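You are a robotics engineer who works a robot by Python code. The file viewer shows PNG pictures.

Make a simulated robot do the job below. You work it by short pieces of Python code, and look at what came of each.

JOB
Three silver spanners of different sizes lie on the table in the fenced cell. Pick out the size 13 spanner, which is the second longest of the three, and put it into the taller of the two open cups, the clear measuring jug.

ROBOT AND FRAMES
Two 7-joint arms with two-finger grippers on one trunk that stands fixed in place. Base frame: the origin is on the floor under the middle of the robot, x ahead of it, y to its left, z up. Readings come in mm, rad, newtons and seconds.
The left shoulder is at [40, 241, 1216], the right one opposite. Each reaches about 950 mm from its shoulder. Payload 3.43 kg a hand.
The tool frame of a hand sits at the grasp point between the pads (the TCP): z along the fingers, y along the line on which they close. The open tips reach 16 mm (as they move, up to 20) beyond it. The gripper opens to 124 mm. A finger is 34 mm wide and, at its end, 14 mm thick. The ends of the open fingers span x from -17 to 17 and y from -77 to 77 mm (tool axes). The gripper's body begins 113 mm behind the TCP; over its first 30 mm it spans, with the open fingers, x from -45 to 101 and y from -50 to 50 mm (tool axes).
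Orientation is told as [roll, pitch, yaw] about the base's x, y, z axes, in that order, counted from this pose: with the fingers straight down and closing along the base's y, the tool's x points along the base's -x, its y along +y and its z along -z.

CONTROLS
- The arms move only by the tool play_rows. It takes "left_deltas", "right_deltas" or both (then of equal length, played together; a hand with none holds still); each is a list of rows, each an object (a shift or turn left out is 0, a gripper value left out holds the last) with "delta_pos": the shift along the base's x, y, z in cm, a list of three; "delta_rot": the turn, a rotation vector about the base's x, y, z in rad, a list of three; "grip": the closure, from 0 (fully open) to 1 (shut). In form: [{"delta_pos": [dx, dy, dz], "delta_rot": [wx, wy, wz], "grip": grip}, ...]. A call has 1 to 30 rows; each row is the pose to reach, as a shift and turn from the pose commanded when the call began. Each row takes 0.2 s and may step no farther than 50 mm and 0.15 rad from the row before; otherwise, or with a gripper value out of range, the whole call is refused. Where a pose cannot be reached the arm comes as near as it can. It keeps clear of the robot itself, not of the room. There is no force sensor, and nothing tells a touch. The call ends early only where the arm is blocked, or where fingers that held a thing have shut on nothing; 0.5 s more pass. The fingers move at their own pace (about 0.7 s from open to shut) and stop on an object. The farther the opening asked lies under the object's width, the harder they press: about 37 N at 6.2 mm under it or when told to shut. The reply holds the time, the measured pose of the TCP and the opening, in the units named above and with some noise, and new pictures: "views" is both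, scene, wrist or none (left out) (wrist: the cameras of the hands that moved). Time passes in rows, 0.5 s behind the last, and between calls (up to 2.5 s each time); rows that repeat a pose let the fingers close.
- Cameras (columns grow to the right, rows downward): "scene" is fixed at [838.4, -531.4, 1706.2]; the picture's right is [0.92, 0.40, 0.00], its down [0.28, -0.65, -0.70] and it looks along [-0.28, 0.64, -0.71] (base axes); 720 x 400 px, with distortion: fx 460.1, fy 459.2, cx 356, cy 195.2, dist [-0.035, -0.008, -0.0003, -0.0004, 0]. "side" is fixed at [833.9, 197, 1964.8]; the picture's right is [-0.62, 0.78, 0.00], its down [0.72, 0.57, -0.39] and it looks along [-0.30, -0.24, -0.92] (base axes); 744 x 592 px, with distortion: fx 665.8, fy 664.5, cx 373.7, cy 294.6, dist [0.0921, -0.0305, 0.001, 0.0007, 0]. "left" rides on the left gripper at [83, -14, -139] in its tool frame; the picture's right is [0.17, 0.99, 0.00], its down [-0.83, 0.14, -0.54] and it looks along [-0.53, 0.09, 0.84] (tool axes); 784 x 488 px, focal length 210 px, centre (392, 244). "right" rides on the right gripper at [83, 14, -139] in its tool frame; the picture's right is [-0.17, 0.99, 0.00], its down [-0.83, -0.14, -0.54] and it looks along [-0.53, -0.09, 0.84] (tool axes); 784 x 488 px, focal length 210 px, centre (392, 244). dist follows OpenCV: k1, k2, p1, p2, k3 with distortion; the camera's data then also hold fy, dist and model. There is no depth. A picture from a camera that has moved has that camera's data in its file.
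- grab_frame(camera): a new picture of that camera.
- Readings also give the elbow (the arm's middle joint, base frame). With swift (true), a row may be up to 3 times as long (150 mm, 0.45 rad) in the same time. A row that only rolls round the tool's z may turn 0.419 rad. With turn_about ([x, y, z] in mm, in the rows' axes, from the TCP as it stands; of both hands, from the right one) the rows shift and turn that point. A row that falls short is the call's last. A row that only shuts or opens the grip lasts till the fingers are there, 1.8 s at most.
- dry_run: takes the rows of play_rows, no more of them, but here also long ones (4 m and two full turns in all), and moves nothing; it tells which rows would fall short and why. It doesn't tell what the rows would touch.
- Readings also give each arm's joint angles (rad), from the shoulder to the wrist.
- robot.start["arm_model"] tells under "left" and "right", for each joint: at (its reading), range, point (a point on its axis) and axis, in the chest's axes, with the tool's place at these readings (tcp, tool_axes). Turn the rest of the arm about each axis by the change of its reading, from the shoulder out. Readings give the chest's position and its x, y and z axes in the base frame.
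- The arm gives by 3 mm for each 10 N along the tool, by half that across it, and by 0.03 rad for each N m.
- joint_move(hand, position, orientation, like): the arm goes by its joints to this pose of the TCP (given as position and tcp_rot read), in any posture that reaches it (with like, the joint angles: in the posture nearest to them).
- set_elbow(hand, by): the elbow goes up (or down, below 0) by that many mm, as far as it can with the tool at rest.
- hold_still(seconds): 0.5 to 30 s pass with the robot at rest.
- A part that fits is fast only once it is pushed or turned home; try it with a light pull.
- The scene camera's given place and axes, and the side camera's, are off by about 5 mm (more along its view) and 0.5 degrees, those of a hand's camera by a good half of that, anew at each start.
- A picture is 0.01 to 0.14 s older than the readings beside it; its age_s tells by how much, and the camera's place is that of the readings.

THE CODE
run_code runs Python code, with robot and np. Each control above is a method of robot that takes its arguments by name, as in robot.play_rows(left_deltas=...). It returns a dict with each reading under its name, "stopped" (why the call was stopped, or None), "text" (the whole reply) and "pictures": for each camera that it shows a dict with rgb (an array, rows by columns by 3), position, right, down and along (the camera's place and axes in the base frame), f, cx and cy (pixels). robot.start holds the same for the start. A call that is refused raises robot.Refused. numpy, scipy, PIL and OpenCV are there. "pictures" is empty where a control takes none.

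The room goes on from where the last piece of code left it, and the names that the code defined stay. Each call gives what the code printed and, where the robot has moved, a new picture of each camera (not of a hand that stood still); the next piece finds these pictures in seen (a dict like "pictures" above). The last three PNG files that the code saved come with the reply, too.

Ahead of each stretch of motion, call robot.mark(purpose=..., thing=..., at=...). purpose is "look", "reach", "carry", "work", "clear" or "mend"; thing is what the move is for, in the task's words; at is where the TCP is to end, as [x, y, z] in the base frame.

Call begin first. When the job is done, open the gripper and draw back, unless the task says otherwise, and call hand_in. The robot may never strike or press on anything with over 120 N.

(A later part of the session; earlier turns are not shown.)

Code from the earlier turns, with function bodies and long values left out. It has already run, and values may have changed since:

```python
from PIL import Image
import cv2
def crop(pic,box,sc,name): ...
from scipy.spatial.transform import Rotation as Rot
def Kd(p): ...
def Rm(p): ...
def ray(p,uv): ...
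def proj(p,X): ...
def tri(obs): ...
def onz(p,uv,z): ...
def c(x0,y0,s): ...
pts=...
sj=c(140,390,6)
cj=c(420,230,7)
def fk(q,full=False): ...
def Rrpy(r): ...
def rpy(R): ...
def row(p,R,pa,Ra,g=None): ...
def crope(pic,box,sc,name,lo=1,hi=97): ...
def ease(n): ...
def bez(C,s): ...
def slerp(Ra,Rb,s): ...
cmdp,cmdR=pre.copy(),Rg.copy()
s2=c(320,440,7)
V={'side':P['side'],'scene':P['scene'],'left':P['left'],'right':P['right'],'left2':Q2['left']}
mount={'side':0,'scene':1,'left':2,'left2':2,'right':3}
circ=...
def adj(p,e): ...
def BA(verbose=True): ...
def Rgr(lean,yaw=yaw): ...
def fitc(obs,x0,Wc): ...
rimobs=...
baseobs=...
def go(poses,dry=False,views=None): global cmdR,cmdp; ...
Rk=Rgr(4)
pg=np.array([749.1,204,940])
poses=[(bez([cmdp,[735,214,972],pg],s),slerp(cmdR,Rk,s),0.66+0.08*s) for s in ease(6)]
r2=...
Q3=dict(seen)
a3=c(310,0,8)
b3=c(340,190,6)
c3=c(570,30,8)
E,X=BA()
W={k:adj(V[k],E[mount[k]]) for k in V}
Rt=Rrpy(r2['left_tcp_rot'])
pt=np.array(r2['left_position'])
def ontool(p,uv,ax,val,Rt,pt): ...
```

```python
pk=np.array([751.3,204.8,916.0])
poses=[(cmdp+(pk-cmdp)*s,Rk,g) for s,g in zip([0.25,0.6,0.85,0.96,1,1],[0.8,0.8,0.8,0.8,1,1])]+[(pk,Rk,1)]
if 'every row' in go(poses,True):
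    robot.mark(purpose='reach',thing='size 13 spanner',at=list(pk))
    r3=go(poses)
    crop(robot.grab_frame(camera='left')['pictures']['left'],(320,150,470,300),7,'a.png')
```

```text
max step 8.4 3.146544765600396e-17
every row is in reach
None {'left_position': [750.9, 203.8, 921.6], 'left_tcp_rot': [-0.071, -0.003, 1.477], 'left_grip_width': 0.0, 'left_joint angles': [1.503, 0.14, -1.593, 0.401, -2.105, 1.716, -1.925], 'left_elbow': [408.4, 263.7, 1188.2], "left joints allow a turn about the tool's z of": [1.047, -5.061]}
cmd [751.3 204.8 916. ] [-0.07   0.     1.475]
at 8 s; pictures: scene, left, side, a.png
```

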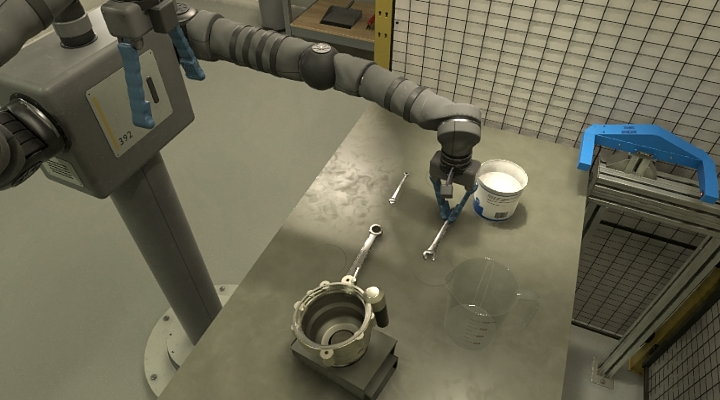

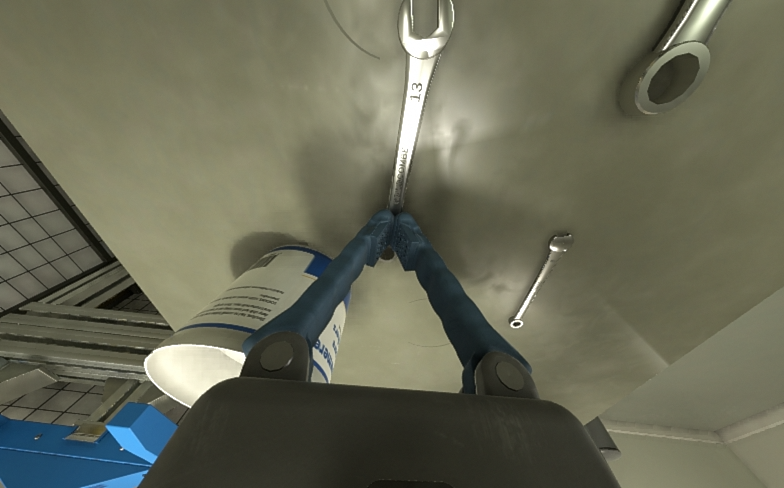

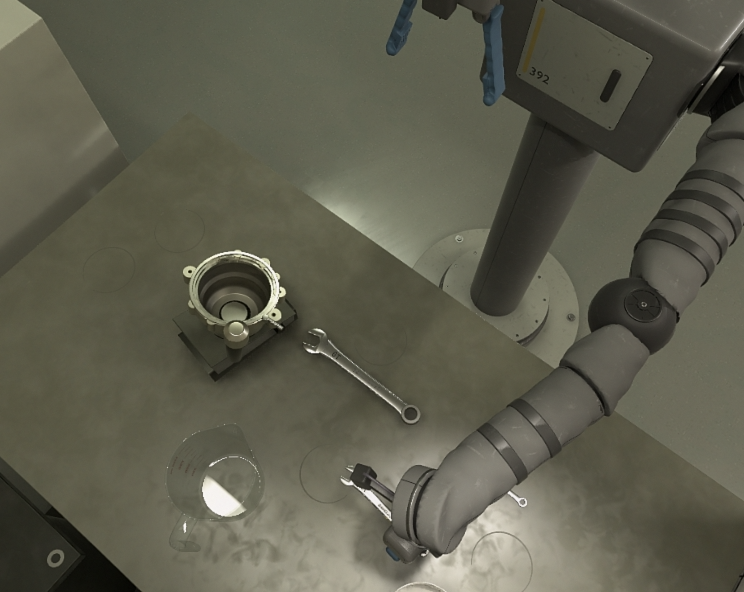

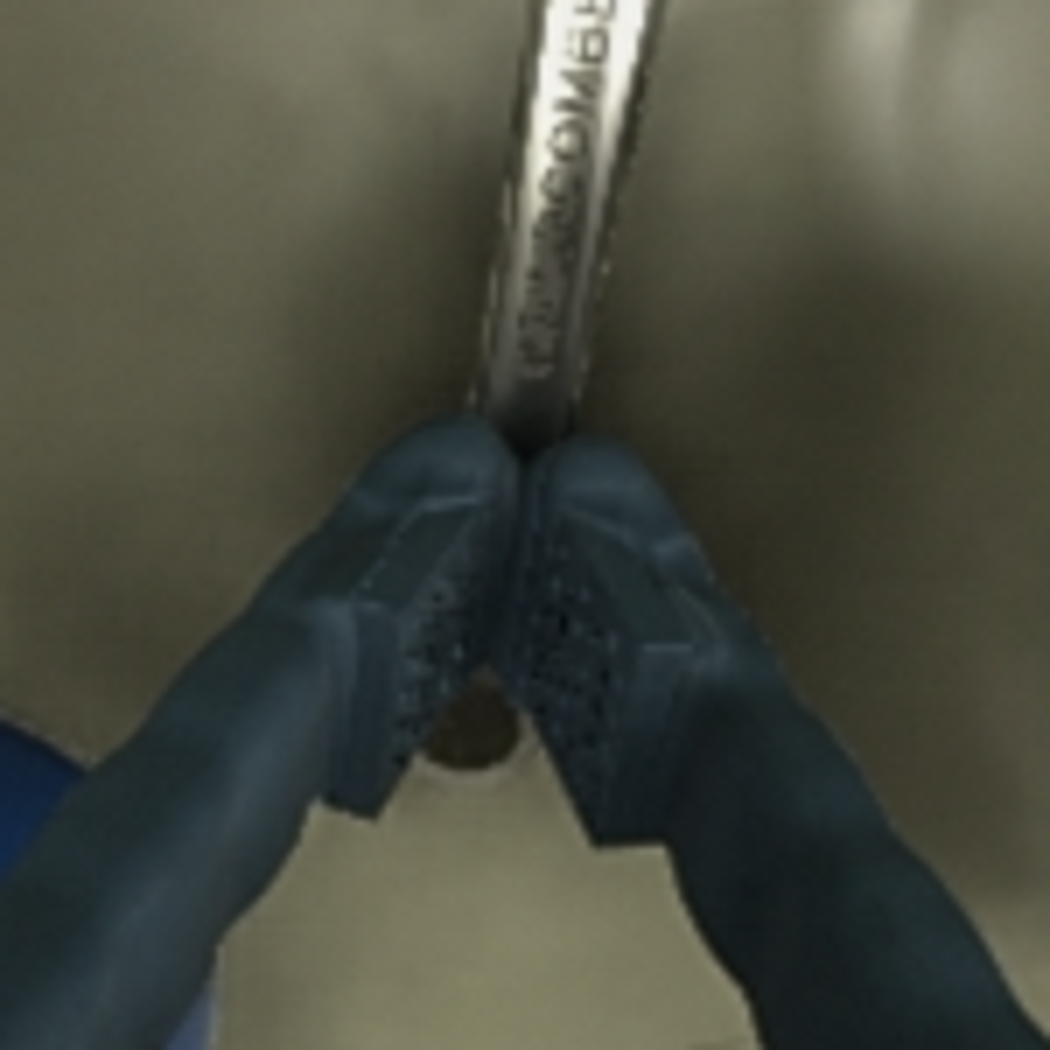

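```python
Ru=Rgr(0,np.radians(92))
A=cmdp.copy();B=np.array([735.5,203.5,0])
def xy(s,z): p=A+(B-A)*s;p[2]=z;return p
seq=[(0,926,1),(0.05,930,.55),(0.3,931,.55),(0.65,931,.55),(0.92,930,.55),(1,927,.55),(1,923.5,.55),(1,921,.55),(1,920,.55),(1,919.5,.65),(1,918.5,.75),(1,917,.85),(1,915.5,.85),(1,914.5,.85)]
poses=[(xy(s,z),slerp(Rk,Ru,s),g) for s,z,g in seq]
if 'every row' in go(poses,True):
    robot.mark(purpose='mend',thing='size 13 spanner',at=list(poses[-1][0]))
    r4=go(poses)
    crop(robot.grab_frame(camera='left')['pictures']['left'],(320,150,470,300),7,'a.png')
```

```text
max step 10.0 0.051915332165219284
every row is in reach
None {'left_position': [735.8, 204.3, 917.4], 'left_tcp_rot': [0.0, 0.003, 1.604], 'left_grip_width': 18.8, 'left_joint angles': [1.503, 0.12, -1.618, 0.365, -2.1, 1.796, -1.854], 'left_elbow': [407.3, 253.8, 1188.7], "left joints allow a turn about the tool's z of": [1.047, -4.887]}
cmd [735.5 203.5 914.5] [0.    0.    1.606]
at 11 s; pictures: scene, left, side, a.png
```

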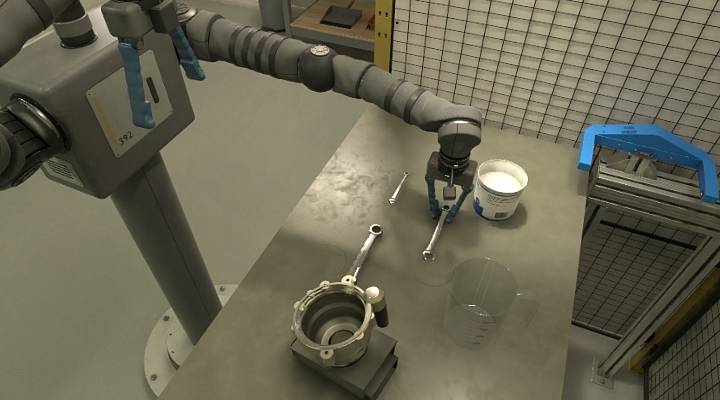

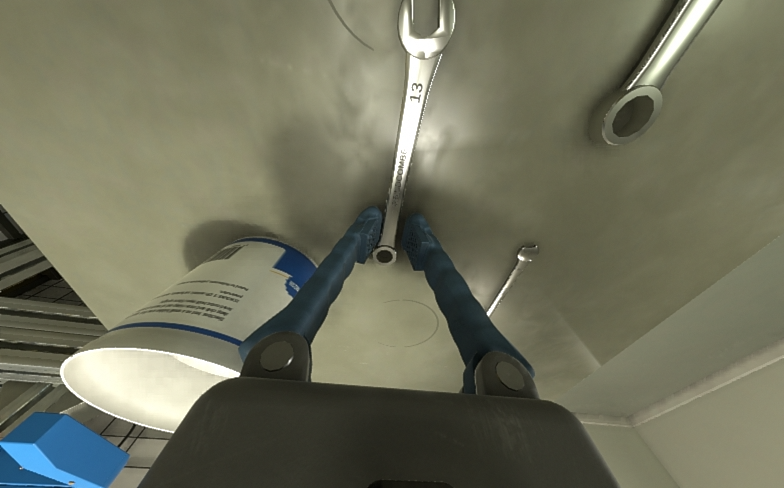

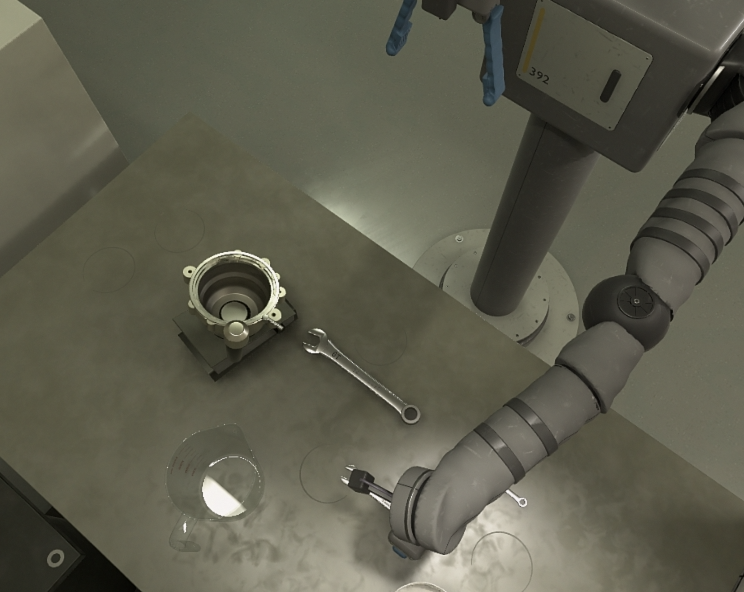

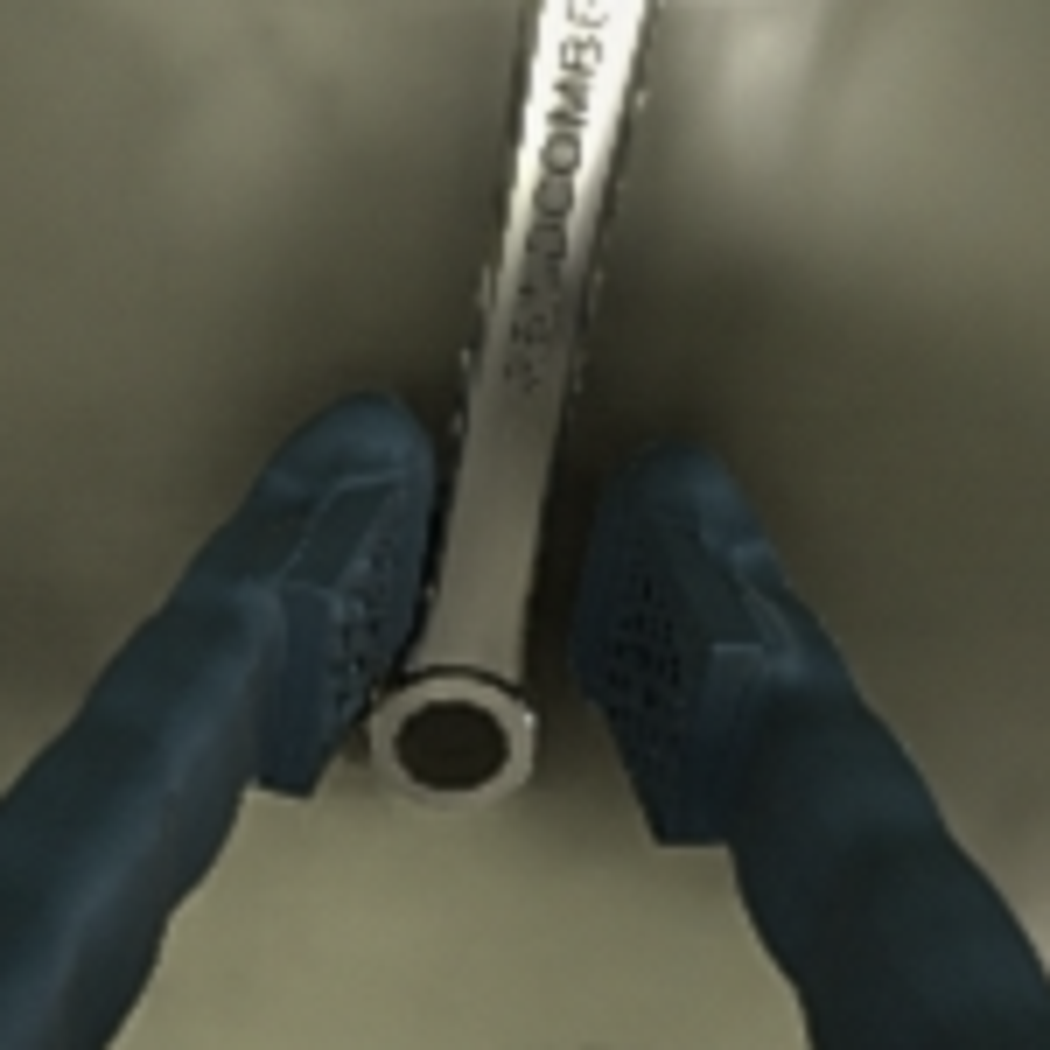

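```python
pk=cmdp+[0,0,-0.7]
robot.mark(purpose='reach',thing='size 13 spanner',at=list(pk))
r5=go([(pk,Ru,0.93),(pk,Ru,0.93)])
crop(robot.grab_frame(camera='left')['pictures']['left'],(320,150,470,300),7,'a.png')
```

```text
None {'left_position': [733.5, 205.0, 917.3], 'left_tcp_rot': [-0.002, -0.003, 1.604], 'left_grip_width': 12.0, 'left_joint angles': [1.504, 0.136, -1.621, 0.403, -2.105, 1.794, -1.829], 'left_elbow': [408.3, 260.1, 1190.1], "left joints allow a turn about the tool's z of": [1.047, -4.887]}
cmd [735.5 203.5 913.8] [0.    0.    1.606]
at 13 s; pictures: scene, left, side, a.png
```

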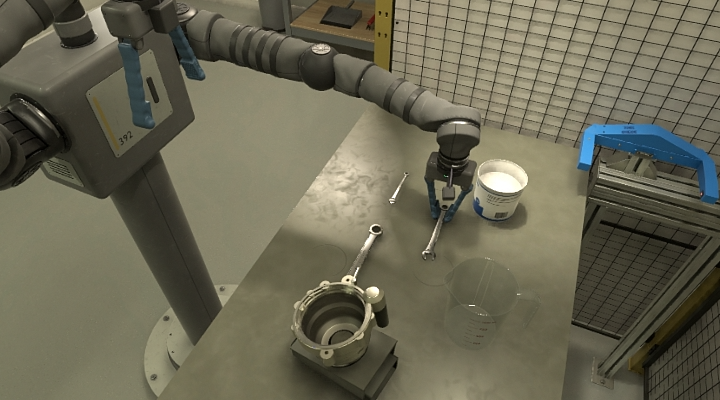

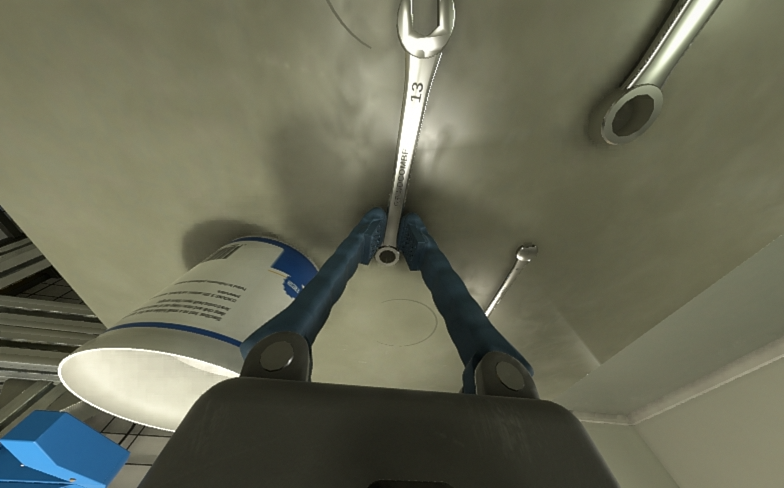

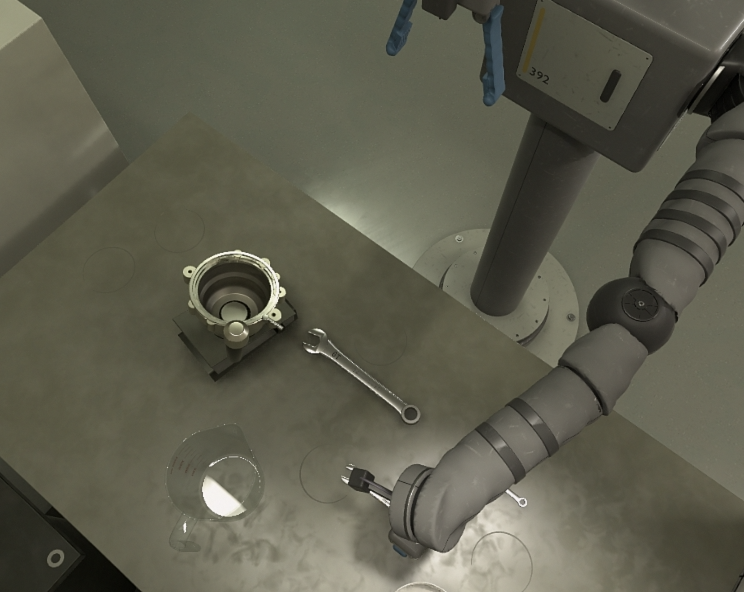

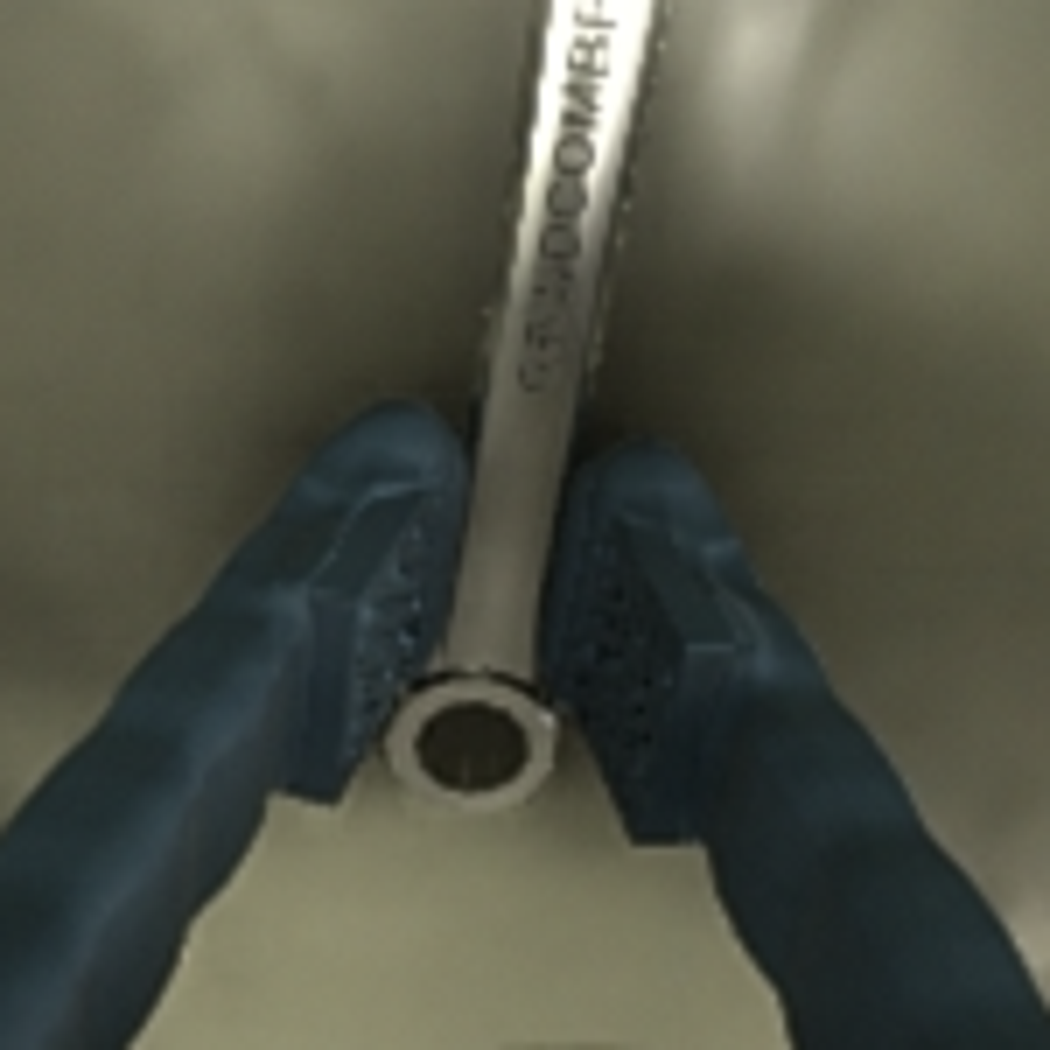

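```python
G5=dict(seen)
print(fitc(rimobs,[868,-50,1045,60],W)[0],fitc(baseobs,[868,-50,905,50],W)[0],tri([(W['side'],sj(575,203)),(W['scene'],cj(165,355))]))
Rt=Rrpy(r5['left_tcp_rot']);pt=np.array(r5['left_position'])
def finger_pts(op):
    L=[]
    for sg in(-1,1):
        for z in np.arange(10,-112,-4.):
            f=(10-z)/115;yc=(op/2+7)*(1-f)+52*f;hw=17 if z>4 else(14 if z>-22 else 12.5)
            for dx in(-hw,hw):
                for dy in(-7,0,7):L.append([dx,sg*(yc+dy),z])
        for dx in(-15,15):
            for dy in(-5,5):L.append([dx,sg*(op/2+7+dy),17])
    return np.array(L)
im=cv2.resize(G5['left']['rgb'][170:420,210:570],None,fx=3,fy=3,interpolation=cv2.INTER_CUBIC);im=np.clip(im*1.6,0,255).astype(np.uint8)
for u,v in proj(G5['left'],finger_pts(12)@Rt.T+pt):cv2.circle(im,(int((u-210)*3),int((v-170)*3)),2,(255,0,0),-1)
Image.fromarray(im).save('a.png')
im=cv2.resize(G5['scene']['rgb'][140:270,390:510],None,fx=8,fy=8,interpolation=cv2.INTER_CUBIC)
for u,v in proj(W['scene'],finger_pts(12)@Rt.T+pt):cv2.circle(im,(int((u-390)*8),int((v-140)*8)),2,(255,0,0),-1)
Image.fromarray(im).save('b.png')
```

```text
[ 866.4  -51.1 1045.3   58.7] [866.1 -52.2 905.7  45.9] (array([ 798.71519596,  -70.0575511 , 1045.69791794]), [array([ 0.2, -0.2]), array([0.3, 0.1])])
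at 13 s; pictures: a.png, b.png
```

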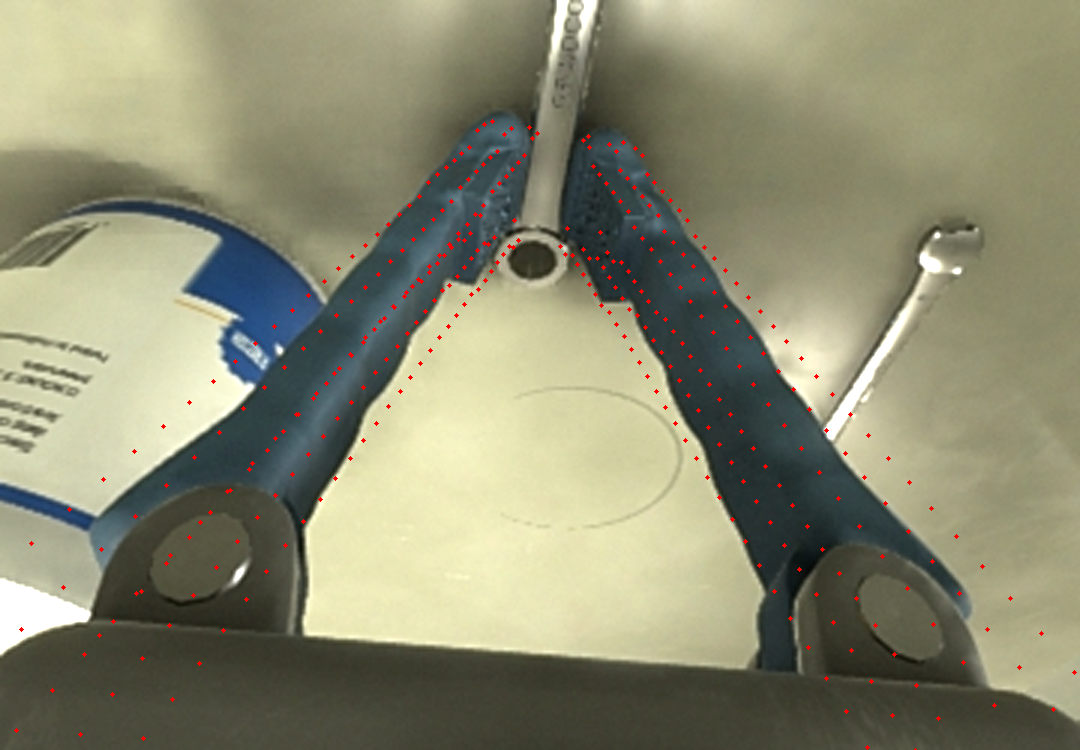

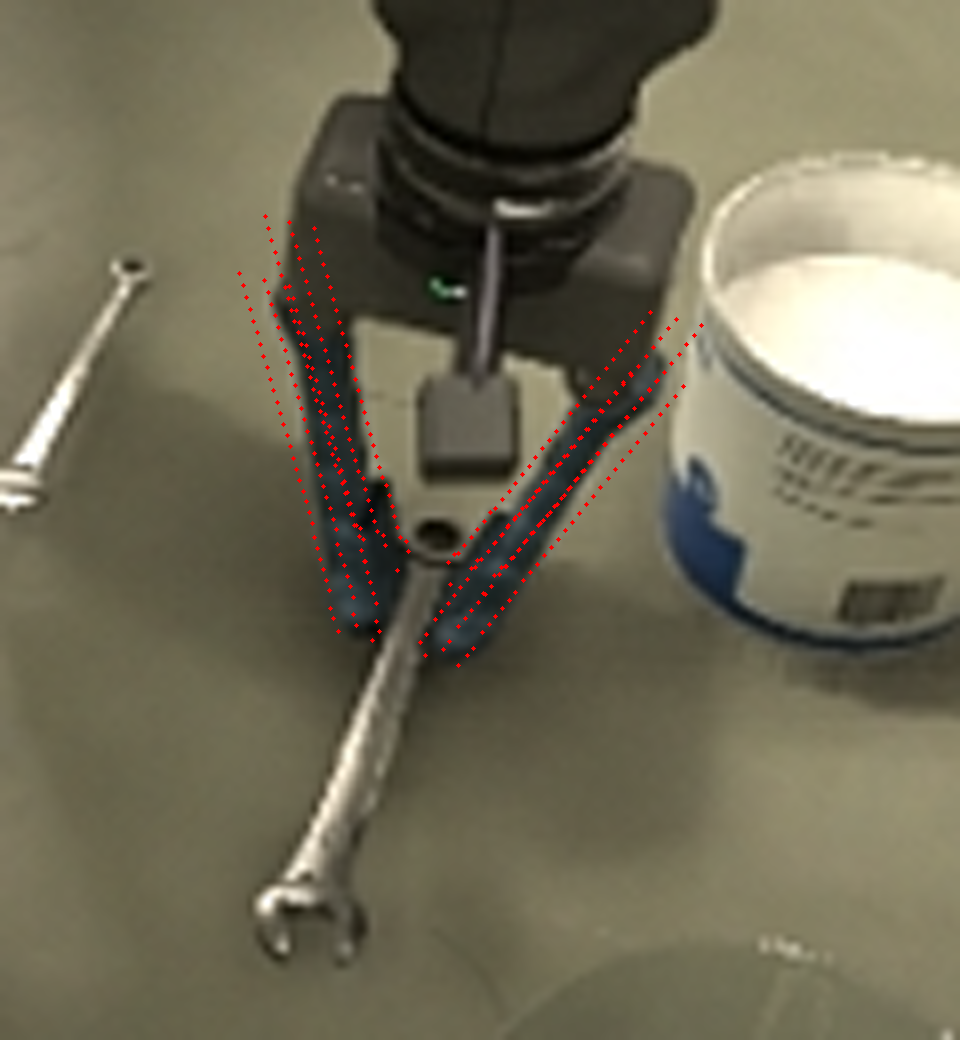

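```python
from scipy.spatial import cKDTree
JC=np.array([866.,-51.]);ZR=1045.;ZF=904.
def jugpts(JC):
    L=[];sp=np.arctan2(-19,-67.5)
    for z in np.linspace(ZF,ZR,72):
        f=(z-ZF)/(ZR-ZF)
        for a in np.radians(np.arange(0,360,2)):
            da=abs((a-sp+np.pi)%(2*np.pi)-np.pi)
            ex=12*max(0,1-da/0.6)**2*max(0,(z-(ZR-25))/25)
            for r in(48+8.5*f+ex,50.2+8.5*f+ex):L.append([JC[0]+r*np.cos(a),JC[1]+r*np.sin(a),z])
    return np.array(L)
JT=cKDTree(jugpts(JC))
def spn_pts():
    L=[]
    for z in(10,16):
        for x in np.arange(-15,108,4):
            for y in(-7,7):L.append([x,y,z])
        for a in np.radians(np.arange(0,360,15)):
            L.append([-26+10.7*np.cos(a),10.7*np.sin(a),z+(1 if z>12 else -2)]);L.append([121+14*np.cos(a),-2+14*np.sin(a),z+1])
    return np.array(L)
SP=spn_pts()
BODY=np.array([[x,y,z] for x in np.linspace(-45,101,15) for y in np.linspace(-50,50,11) for z in(-113,-143)])
SH=np.array([40.5,241.3,1215.3])
def Rpl(th,ps):return Rrpy([0,-np.radians(90-th),np.radians(ps)])
def place(th,ps,s0,h):
    R=Rpl(th,ps);u=np.array([np.cos(np.radians(ps)),np.sin(np.radians(ps))])
    tip=np.r_[JC+u*s0,ZF+h];return tip-R@np.array([135,0,14.]),R
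def clr(p,R,op=12):
    return [JT.query(A@R.T+p)[0].min().round(1) for A in(finger_pts(op),SP[SP[:,0]>50],SP[SP[:,0]<=50],BODY)]+[np.linalg.norm(p-245*R[:,2]-SH).round(0)]
for th in(0,10,15,20,24,27,30):
    for h in(4,10,16,22):
        p,R=place(th,-19.5,-36,h);print(th,h,p.round(0),clr(p,R),clr(p,R,28)[0])
```

```text
0 4 [ 819.  -34. 1043.] [np.float64(0.6), np.float64(6.9), np.float64(12.8), np.float64(104.3), np.float64(606.0)] 0.6
0 10 [ 819.  -34. 1049.] [np.float64(0.6), np.float64(7.2), np.float64(13.2), np.float64(104.4), np.float64(604.0)] 0.9
0 16 [ 819.  -34. 1055.] [np.float64(0.1), np.float64(7.6), np.float64(13.5), np.float64(104.3), np.float64(602.0)] 0.6
0 22 [ 819.  -34. 1061.] [np.float64(2.0), np.float64(8.0), np.float64(13.9), np.float64(104.3), np.float64(601.0)] 2.0
10 4 [ 841.  -42. 1043.] [np.float64(0.8), np.float64(8.5), np.float64(27.4), np.float64(80.9), np.float64(622.0)] 0.3
10 10 [ 841.  -42. 1049.] [np.float64(1.0), np.float64(8.8), np.float64(27.7), np.float64(81.9), np.float64(620.0)] 0.2
10 16 [ 841.  -42. 1055.] [np.float64(1.5), np.float64(9.2), np.float64(28.1), np.float64(83.0), np.float64(619.0)] 1.0
10 22 [ 841.  -42. 1061.] [np.float64(5.9), np.float64(9.5), np.float64(28.5), np.float64(84.1), np.float64(618.0)] 5.3
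15 4 [ 852.  -46. 1042.] [np.float64(0.7), np.float64(8.9), np.float64(34.3), np.float64(69.6), np.float64(634.0)] 0.9
15 10 [ 852.  -46. 1048.] [np.float64(0.9), np.float64(9.2), np.float64(34.7), np.float64(71.2), np.float64(633.0)] 0.7
15 16 [ 852.  -46. 1054.] [np.float64(4.7), np.float64(9.6), np.float64(35.0), np.float64(72.8), np.float64(632.0)] 3.8
15 22 [ 852.  -46. 1060.] [np.float64(10.1), np.float64(9.9), np.float64(35.4), np.float64(74.3), np.float64(631.0)] 8.7
20 4 [ 863.  -50. 1040.] [np.float64(0.3), np.float64(9.2), np.float64(34.8), np.float64(58.9), np.float64(649.0)] 0.9
20 10 [ 863.  -50. 1046.] [np.float64(1.9), np.float64(9.5), np.float64(37.1), np.float64(60.9), np.float64(648.0)] 1.2
20 16 [ 863.  -50. 1052.] [np.float64(7.7), np.float64(9.9), np.float64(39.9), np.float64(63.0), np.float64(647.0)] 6.6
20 22 [ 863.  -50. 1058.] [np.float64(13.2), np.float64(10.3), np.float64(41.7), np.float64(65.0), np.float64(647.0)] 11.9
24 4 [ 872.  -53. 1037.] [np.float64(1.1), np.float64(9.4), np.float64(24.2), np.float64(50.6), np.float64(663.0)] 0.4
24 10 [ 872.  -53. 1043.] [np.float64(5.1), np.float64(9.7), np.float64(26.7), np.float64(53.1), np.float64(662.0)] 3.7
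24 16 [ 872.  -53. 1049.] [np.float64(10.3), np.float64(10.1), np.float64(29.7), np.float64(55.5), np.float64(661.0)] 8.8
24 22 [ 872.  -53. 1055.] [np.float64(15.7), np.float64(10.5), np.float64(33.1), np.float64(57.9), np.float64(661.0)] 14.1
27 4 [ 878.  -55. 1035.] [np.float64(2.0), np.float64(9.5), np.float64(16.1), np.float64(44.8), np.float64(674.0)] 1.6
27 10 [ 878.  -55. 1041.] [np.float64(7.3), np.float64(9.9), np.float64(18.7), np.float64(47.3), np.float64(673.0)] 5.7
27 16 [ 878.  -55. 1047.] [np.float64(12.4), np.float64(10.2), np.float64(21.8), np.float64(50.2), np.float64(673.0)] 10.7
27 22 [ 878.  -55. 1053.] [np.float64(17.6), np.float64(10.6), np.float64(25.3), np.float64(52.8), np.float64(672.0)] 15.7
30 4 [ 884.  -57. 1032.] [np.float64(4.3), np.float64(9.6), np.float64(7.7), np.float64(38.8), np.float64(686.0)] 3.2
30 10 [ 884.  -57. 1038.] [np.float64(9.4), np.float64(10.0), np.float64(10.6), np.float64(42.1), np.float64(685.0)] 7.3
30 16 [ 884.  -57. 1044.] [np.float64(11.7), np.float64(10.3), np.float64(13.9), np.float64(44.8), np.float64(685.0)] 8.2
30 22 [ 884.  -57. 1050.] [np.float64(14.6), np.float64(10.7), np.float64(17.5), np.float64(48.1), np.float64(684.0)] 12.0
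at 13 s; pictures: none, as the robot has not moved
```

```python
pl=np.array([733,202,955.])
poses=[(cmdp+(pl-cmdp)*s,Ru,None) for s in ease(5)]
if 'every row' in go(poses,True):
    robot.mark(purpose='carry',thing='size 13 spanner',at=list(pl))
    r6=go(poses)
    L6=robot.grab_frame(camera='left')['pictures']['left']
    Image.fromarray(np.hstack([G5['left']['rgb'][:300,320:480],L6['rgb'][:300,320:480]])).resize((1280,1200),Image.BICUBIC).save('a.png')
```

```text
max step 12.8 0.0
every row is in reach
None {'left_position': [732.8, 201.7, 954.3], 'left_tcp_rot': [0.001, -0.001, 1.603], 'left_grip_width': 11.6, 'left_joint angles': [1.562, 0.166, -1.639, 0.468, -2.103, 1.857, -1.824], 'left_elbow': [406.1, 270.1, 1212.8], "left joints allow a turn about the tool's z of": [1.222, -4.887]}
cmd [733. 202. 955.] [0.    0.    1.606]
at 14 s; pictures: scene, left, side, a.png
```

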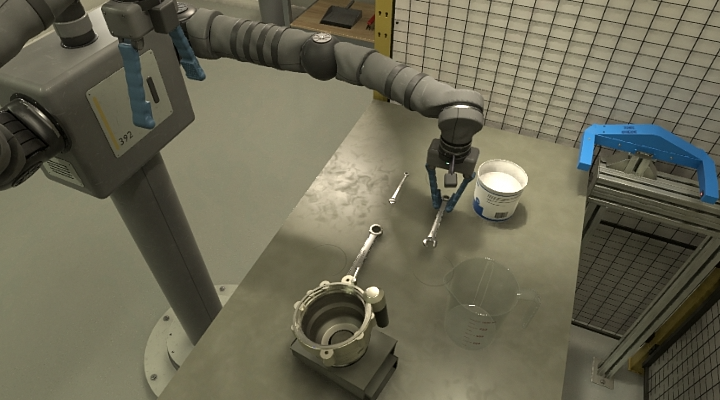

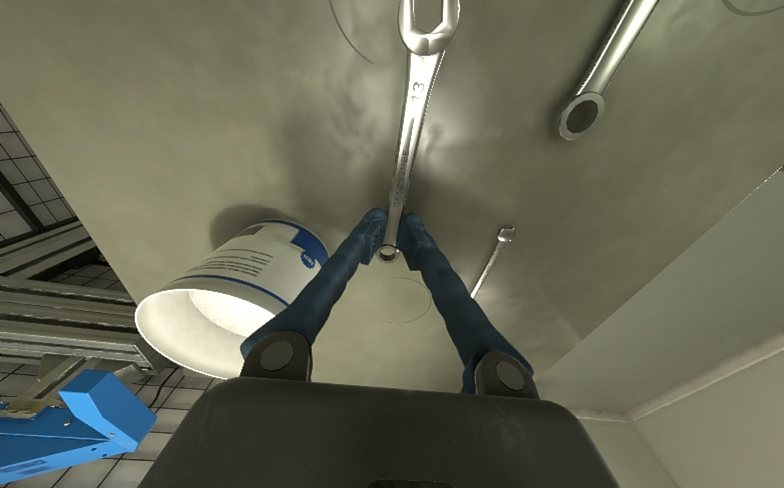

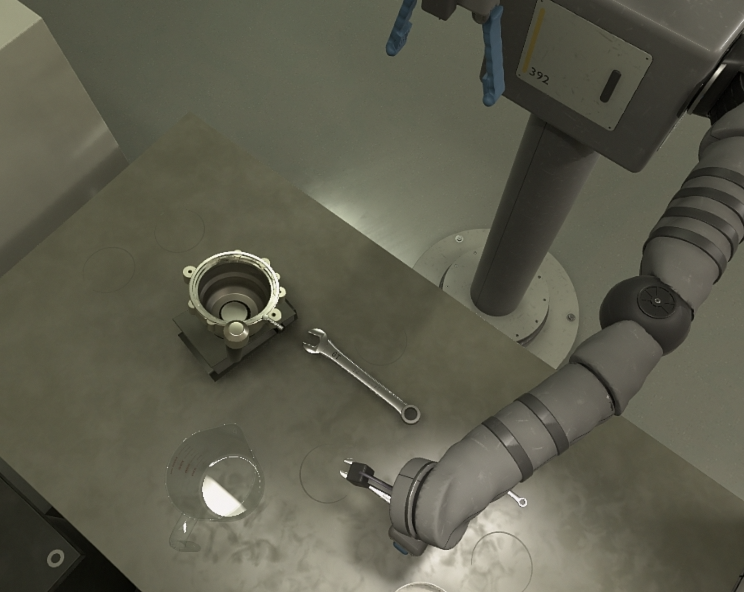

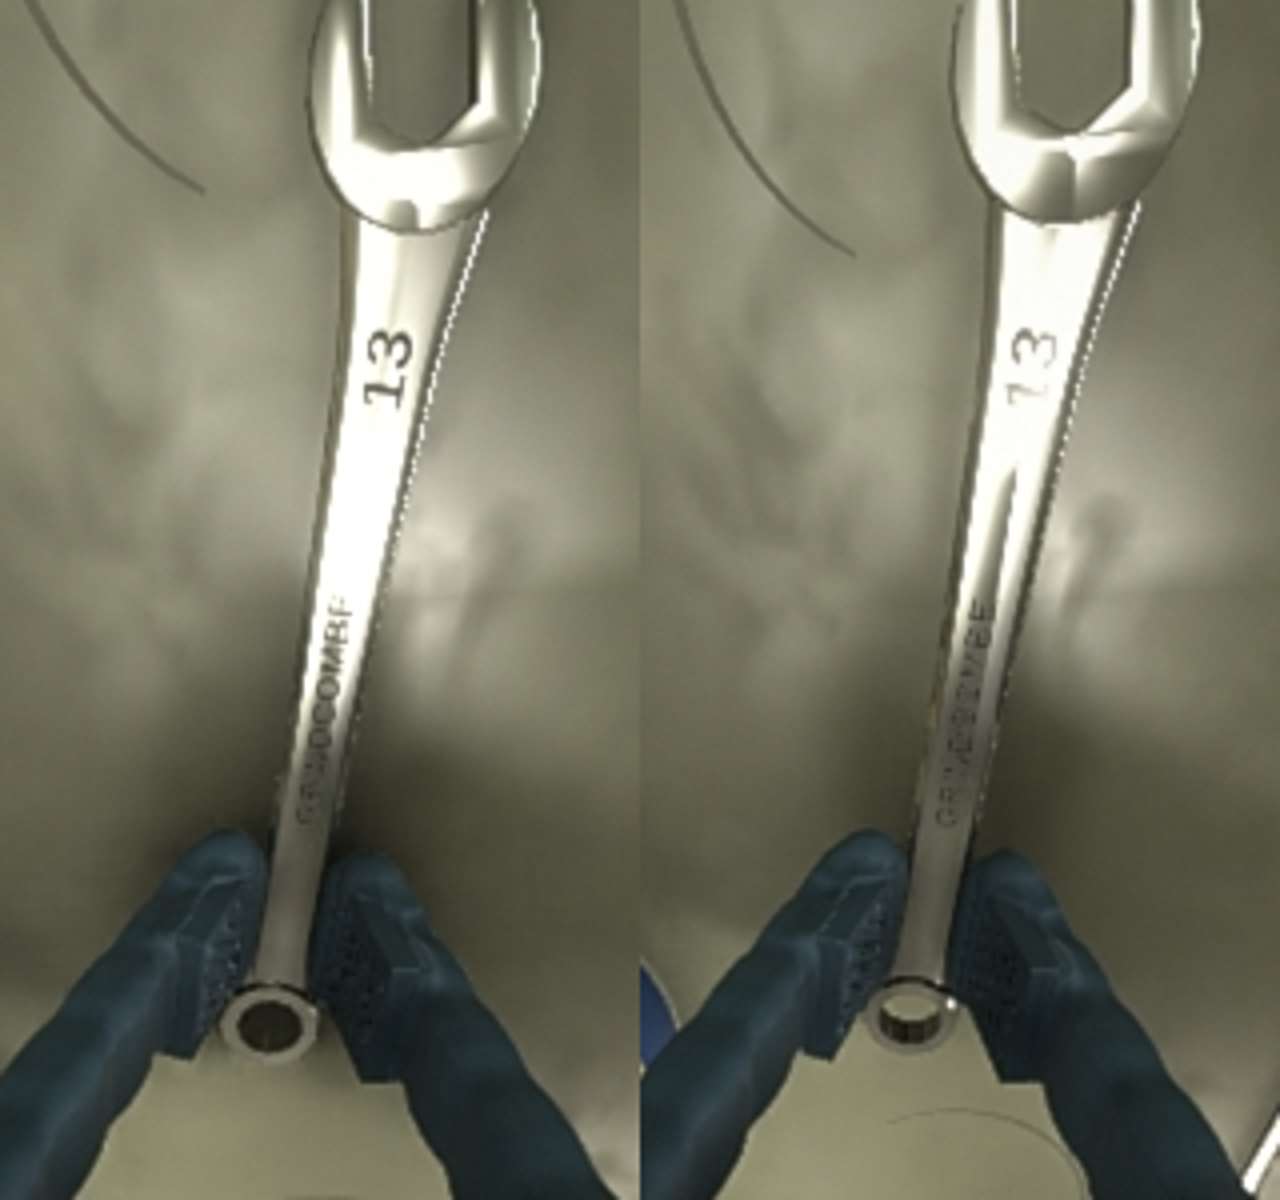

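```python
print(r5['t'],r6['t'])
def shift(a,b,box):
    x0,y0,x1,y1=box
    A=cv2.cvtColor(a['rgb'],cv2.COLOR_RGB2GRAY)[y0:y1,x0:x1].astype(np.float32);B=cv2.cvtColor(b['rgb'],cv2.COLOR_RGB2GRAY)[y0:y1,x0:x1].astype(np.float32)
    w=np.eye(2,3,dtype=np.float32);cv2.findTransformECC(A,B,w,cv2.MOTION_TRANSLATION);return w[:,2].round(2)
F=[seen['left']]
for i in range(6):
    g=robot.grab_frame(camera='left');F.append(g['pictures']['left']);print(g.get('t'),g.get('left_grip_width'),g['text'][:60])
for f in F:print(shift(L6,f,(376,240,402,268)),shift(L6,f,(392,5,418,55)),shift(L6,f,(440,5,466,55)))
```

```text
12.6 14.1
None None taken
None None taken
None None taken
None None taken
None None taken
None None taken
[-0. -0.] [ 0.   -0.02] [0.01 0.  ]
[-0.01  0.  ] [ 0.   -0.01] [ 0.   -0.02]
[ 0. -0.] [ 0.01 -0.02] [-0.   -0.01]
[-0.   -0.01] [ 0.01 -0.  ] [-0.01 -0.01]
[-0.01 -0.  ] [-0.   -0.03] [0.01 0.01]
[-0.01 -0.01] [-0. -0.] [0.01 0.02]
[-0.02 -0.01] [0.   0.01] [ 0.   -0.01]
at 14 s; pictures: none, as the robot has not moved
```

```python
h=robot.hold_still(seconds=1.0);print(h['t'],h['left_grip_width'],h['left_position'])
f=robot.grab_frame(camera='left')['pictures']['left']
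print(shift(L6,f,(376,240,402,268)),shift(L6,f,(392,5,418,55)),shift(L6,f,(440,5,466,55)))
```

```text
15.1 11.6 [732.9, 201.7, 954.6]
[ 0.04 -0.07] [ 0.04 -0.08] [ 0.15 -0.07]
at 15 s; pictures: scene, side
```

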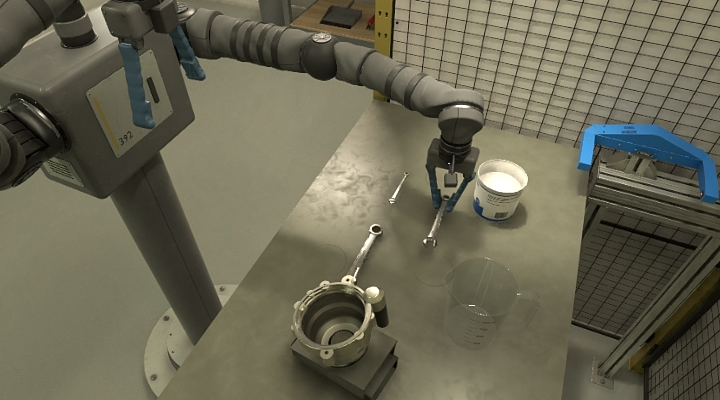

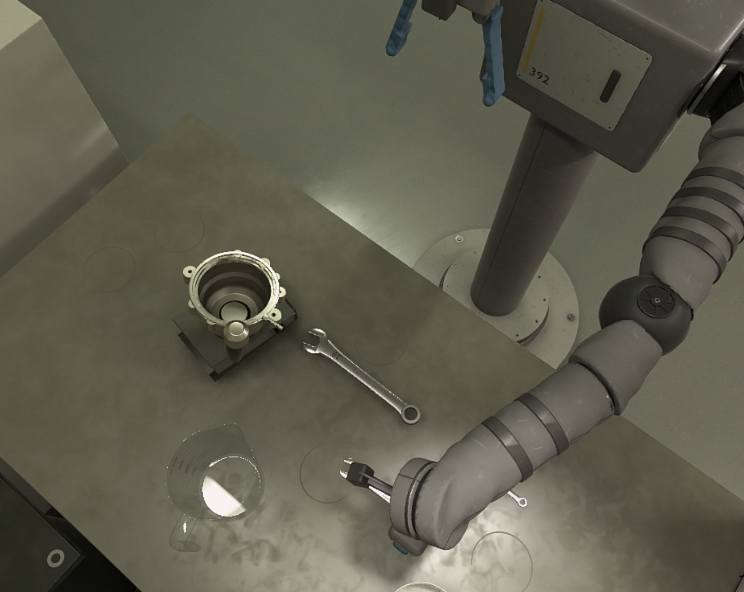

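```python
def setsp(tilt):
    global SP,TIP
    Ry=Rot.from_rotvec([0,np.radians(tilt),0]).as_matrix();c0=np.array([10,0,13.5])
    SP=(spn_pts()-c0)@Ry.T+c0;TIP=Ry@(np.array([135,0,14.])-c0)+c0
setsp(5);print(TIP)
def place(th,ps,s0,h):
    R=Rpl(th,ps);u=np.array([np.cos(np.radians(ps)),np.sin(np.radians(ps))])
    tip=np.r_[JC+u*s0,ZF+h];return tip-R@TIP,R
pa,Ra=place(18,-19.5,-18,ZR-ZF+22);print(pa)
n=22
def prof(n,a=0.25):
    t=(np.arange(n)+.5)/n;v=np.minimum(1,np.minimum(t,1-t)/a);v=np.sin(v*np.pi/2);return np.cumsum(v)/v.sum()
carry=[(bez([cmdp,[715,190,1090],[790,70,1225],pa],s),slerp(Ru,Ra,s),None) for s in prof(n)]
for p,R,_ in carry:
    tip=p+R@TIP
    allp=np.vstack([SP,BODY,finger_pts(12)])@R.T+p
    def cyl(c,r,zt): 
        d=np.maximum(0,np.linalg.norm(allp[:,:2]-c,axis=1)-r);return np.hypot(d,np.maximum(0,allp[:,2]-zt)).min().round(0)
    print(p.round(0),tip.round(0),[float(x) for x in clr(p,R)],cyl([660,-200],90,1075),cyl([839,287],55,1000))
go(carry,True)
```

```text
[134.56791513   0.           3.10362951]
[ 885.44862224  -57.88711834 1195.94076683]
[733. 202. 958.] [736.  67. 954.] [194.4, 117.1, 186.2, 117.1, 691.0] 187.0 44.0
[732. 201. 968.] [730.  66. 961.] [192.0, 119.7, 186.1, 118.8, 684.0] 185.0 50.0
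[731. 198. 982.] [721.  64. 971.] [188.6, 123.5, 185.1, 123.2, 673.0] 181.0 56.0
[ 730.  194. 1001.] [711.  62. 984.] [185.0, 127.1, 182.6, 131.1, 659.0] 177.0 56.0
[ 731.  187. 1022.] [702.  58. 997.] [181.1, 130.1, 178.0, 142.1, 646.0] 171.0 57.0
[ 734.  179. 1043.] [ 695.   54. 1010.] [176.4, 131.3, 171.4, 154.5, 634.0] 166.0 66.0
[ 738.  169. 1064.] [ 690.   50. 1023.] [169.0, 130.9, 162.9, 166.7, 624.0] 160.0 82.0
[ 743.  158. 1084.] [ 688.   46. 1034.] [159.6, 128.4, 154.1, 177.9, 616.0] 155.0 101.0
[ 750.  145. 1103.] [ 688.   41. 1044.] [150.6, 124.7, 145.4, 187.6, 609.0] 149.0 121.0
[ 758.  131. 1121.] [ 691.   36. 1052.] [141.8, 119.9, 136.9, 195.2, 605.0] 144.0 143.0
[ 767.  116. 1137.] [ 696.   30. 1060.] [134.6, 113.8, 128.8, 199.9, 602.0] 138.0 164.0
[ 777.   99. 1152.] [ 704.   24. 1066.] [129.4, 106.2, 121.3, 201.8, 601.0] 132.0 184.0
[ 788.   82. 1165.] [ 715.   18. 1072.] [126.4, 97.2, 114.7, 200.9, 602.0] 128.0 202.0
[ 799.   64. 1176.] [ 728.   11. 1075.] [125.6, 86.7, 109.3, 196.9, 605.0] 124.0 220.0
[ 812.   45. 1186.] [ 743.    4. 1078.] [126.9, 74.8, 105.6, 189.9, 610.0] 122.0 238.0
[ 826.   25. 1193.] [ 760.   -5. 1079.] [127.9, 61.2, 103.8, 179.8, 616.0] 121.0 246.0
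[ 840.    5. 1198.] [ 780.  -13. 1079.] [129.2, 45.6, 103.0, 166.6, 625.0] 117.0 252.0
[ 854.  -15. 1200.] [ 800.  -23. 1077.] [132.1, 32.0, 105.1, 150.7, 636.0] 109.0 258.0
[ 866.  -32. 1200.] [ 819.  -31. 1074.] [134.8, 28.8, 109.0, 134.3, 647.0] 102.0 252.0
[ 877.  -46. 1198.] [ 835.  -39. 1070.] [135.0, 33.7, 111.1, 120.3, 657.0] 97.0 248.0
[ 883.  -55. 1197.] [ 845.  -43. 1068.] [133.6, 39.9, 108.7, 110.9, 663.0] 94.0 246.0
[ 885.  -58. 1196.] [ 849.  -45. 1067.] [132.9, 42.6, 107.2, 107.6, 666.0] 93.0 246.0
max step 25.0 0.1218268127759544
every row is in reach
at 15 s; pictures: scene, side
```

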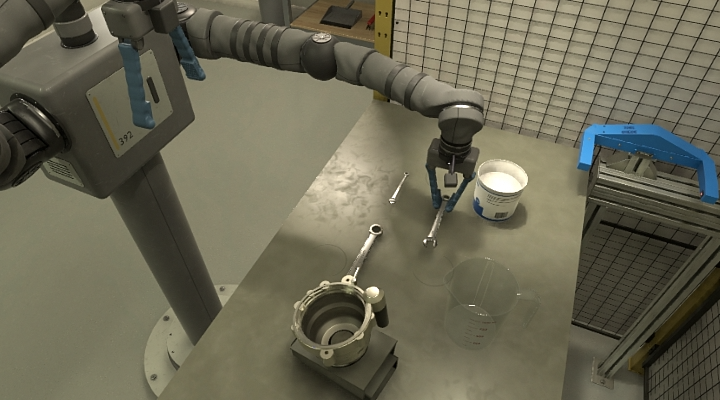

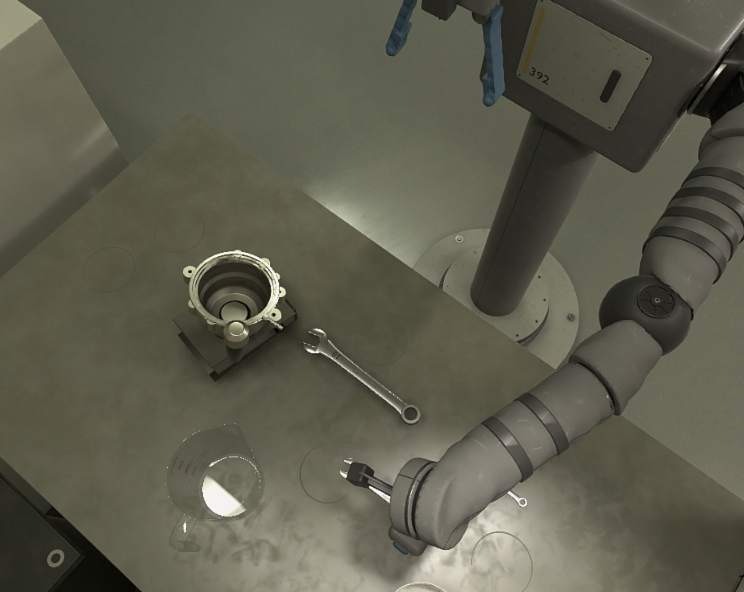

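```python
pf,Rf=place(24,-19.5,-36,12);print(clr(pf,Rf))
ins=[(pa+(pf-pa)*s,slerp(Ra,Rf,s),None) for s in np.arange(1,7)/6]
if 'every row' in go(carry+ins,True):
    robot.mark(purpose='carry',thing='size 13 spanner',at=list(pa))
    r7=go(carry)
```

```text
[np.float64(5.2), np.float64(10.1), np.float64(14.3), np.float64(43.0), np.float64(672.0)]
max step 26.0 0.1218268127759544
every row is in reach
None {'left_position': [885.0, -58.3, 1196.2], 'left_tcp_rot': [-0.001, -1.259, -0.343], 'left_grip_width': 11.6, 'left_joint angles': [1.681, 0.056, -1.62, 0.827, -2.482, 0.639, -2.391], 'left_elbow': [401.9, 231.2, 1255.5], "left joints allow a turn about the tool's z of": [1.396, -5.76]}
cmd [ 885.4  -57.9 1195.9] [ 0.    -1.257 -0.34 ]
at 20 s; pictures: scene, left, side
```

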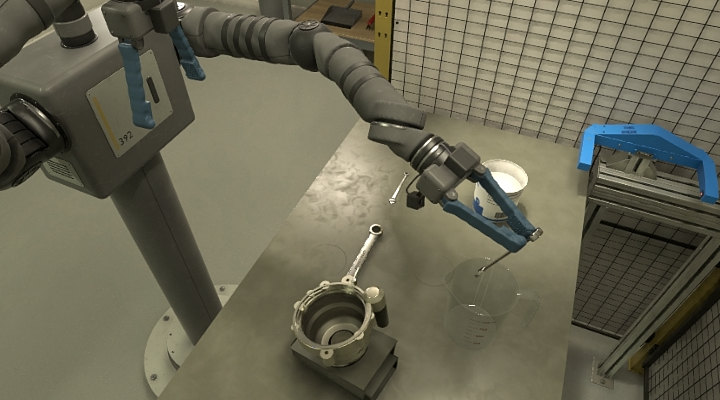

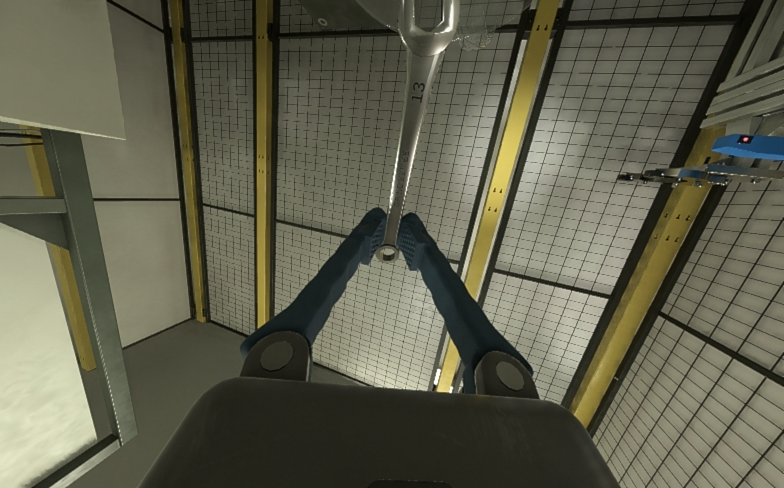

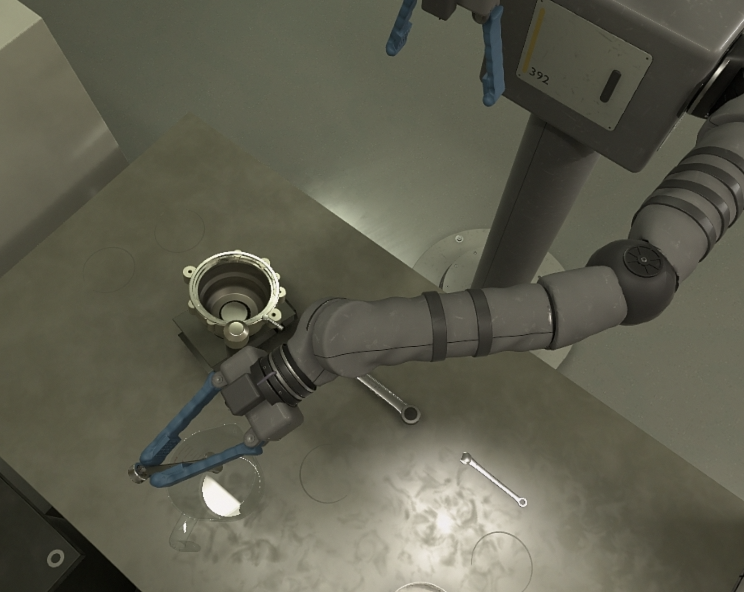

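```python
G7=dict(seen)
def overlay(pic,cam,box,s,name,sets):
    x0,y0,x1,y1=box
    im=cv2.resize(pic['rgb'][y0:y1,x0:x1],None,fx=s,fy=s,interpolation=cv2.INTER_CUBIC);im=np.clip((im.astype(float)-20)*1.7,0,255).astype(np.uint8)
    for A,col in sets:
        for u,v in proj(cam,A):cv2.circle(im,(int((u-x0)*s),int((v-y0)*s)),2,col,-1)
    Image.fromarray(im).save(name)
def ring(c,r,z):
    a=np.radians(np.arange(0,360,10));return np.c_[c[0]+r*np.cos(a),c[1]+r*np.sin(a),0*a+z]
Rt=Rrpy(r7['left_tcp_rot']);pt=np.array(r7['left_position'])
tips=np.array([[x,y,10] for x in(-10,10) for y in(-13,13)])
sets=[(SP@Rt.T+pt,(255,0,0)),(ring(JC,58.7,ZR),(0,0,255)),(ring(JC,48,ZF),(0,255,255)),(tips@Rt.T+pt,(255,255,0))]
overlay(G7['side'],W['side'],(110,400,290,560),6,'a.png',sets)
overlay(G7['scene'],W['scene'],(420,200,570,360),7,'b.png',sets)
print(shift(L6,G7['left'],(382,247,394,260)))
Image.fromarray(np.hstack([L6['rgb'][:300,320:480],G7['left']['rgb'][:300,320:480]])).resize((1280,1200),Image.BICUBIC).save('c.png')
```

```text
[0.98 0.03]
at 20 s; pictures: a.png, b.png, c.png
```

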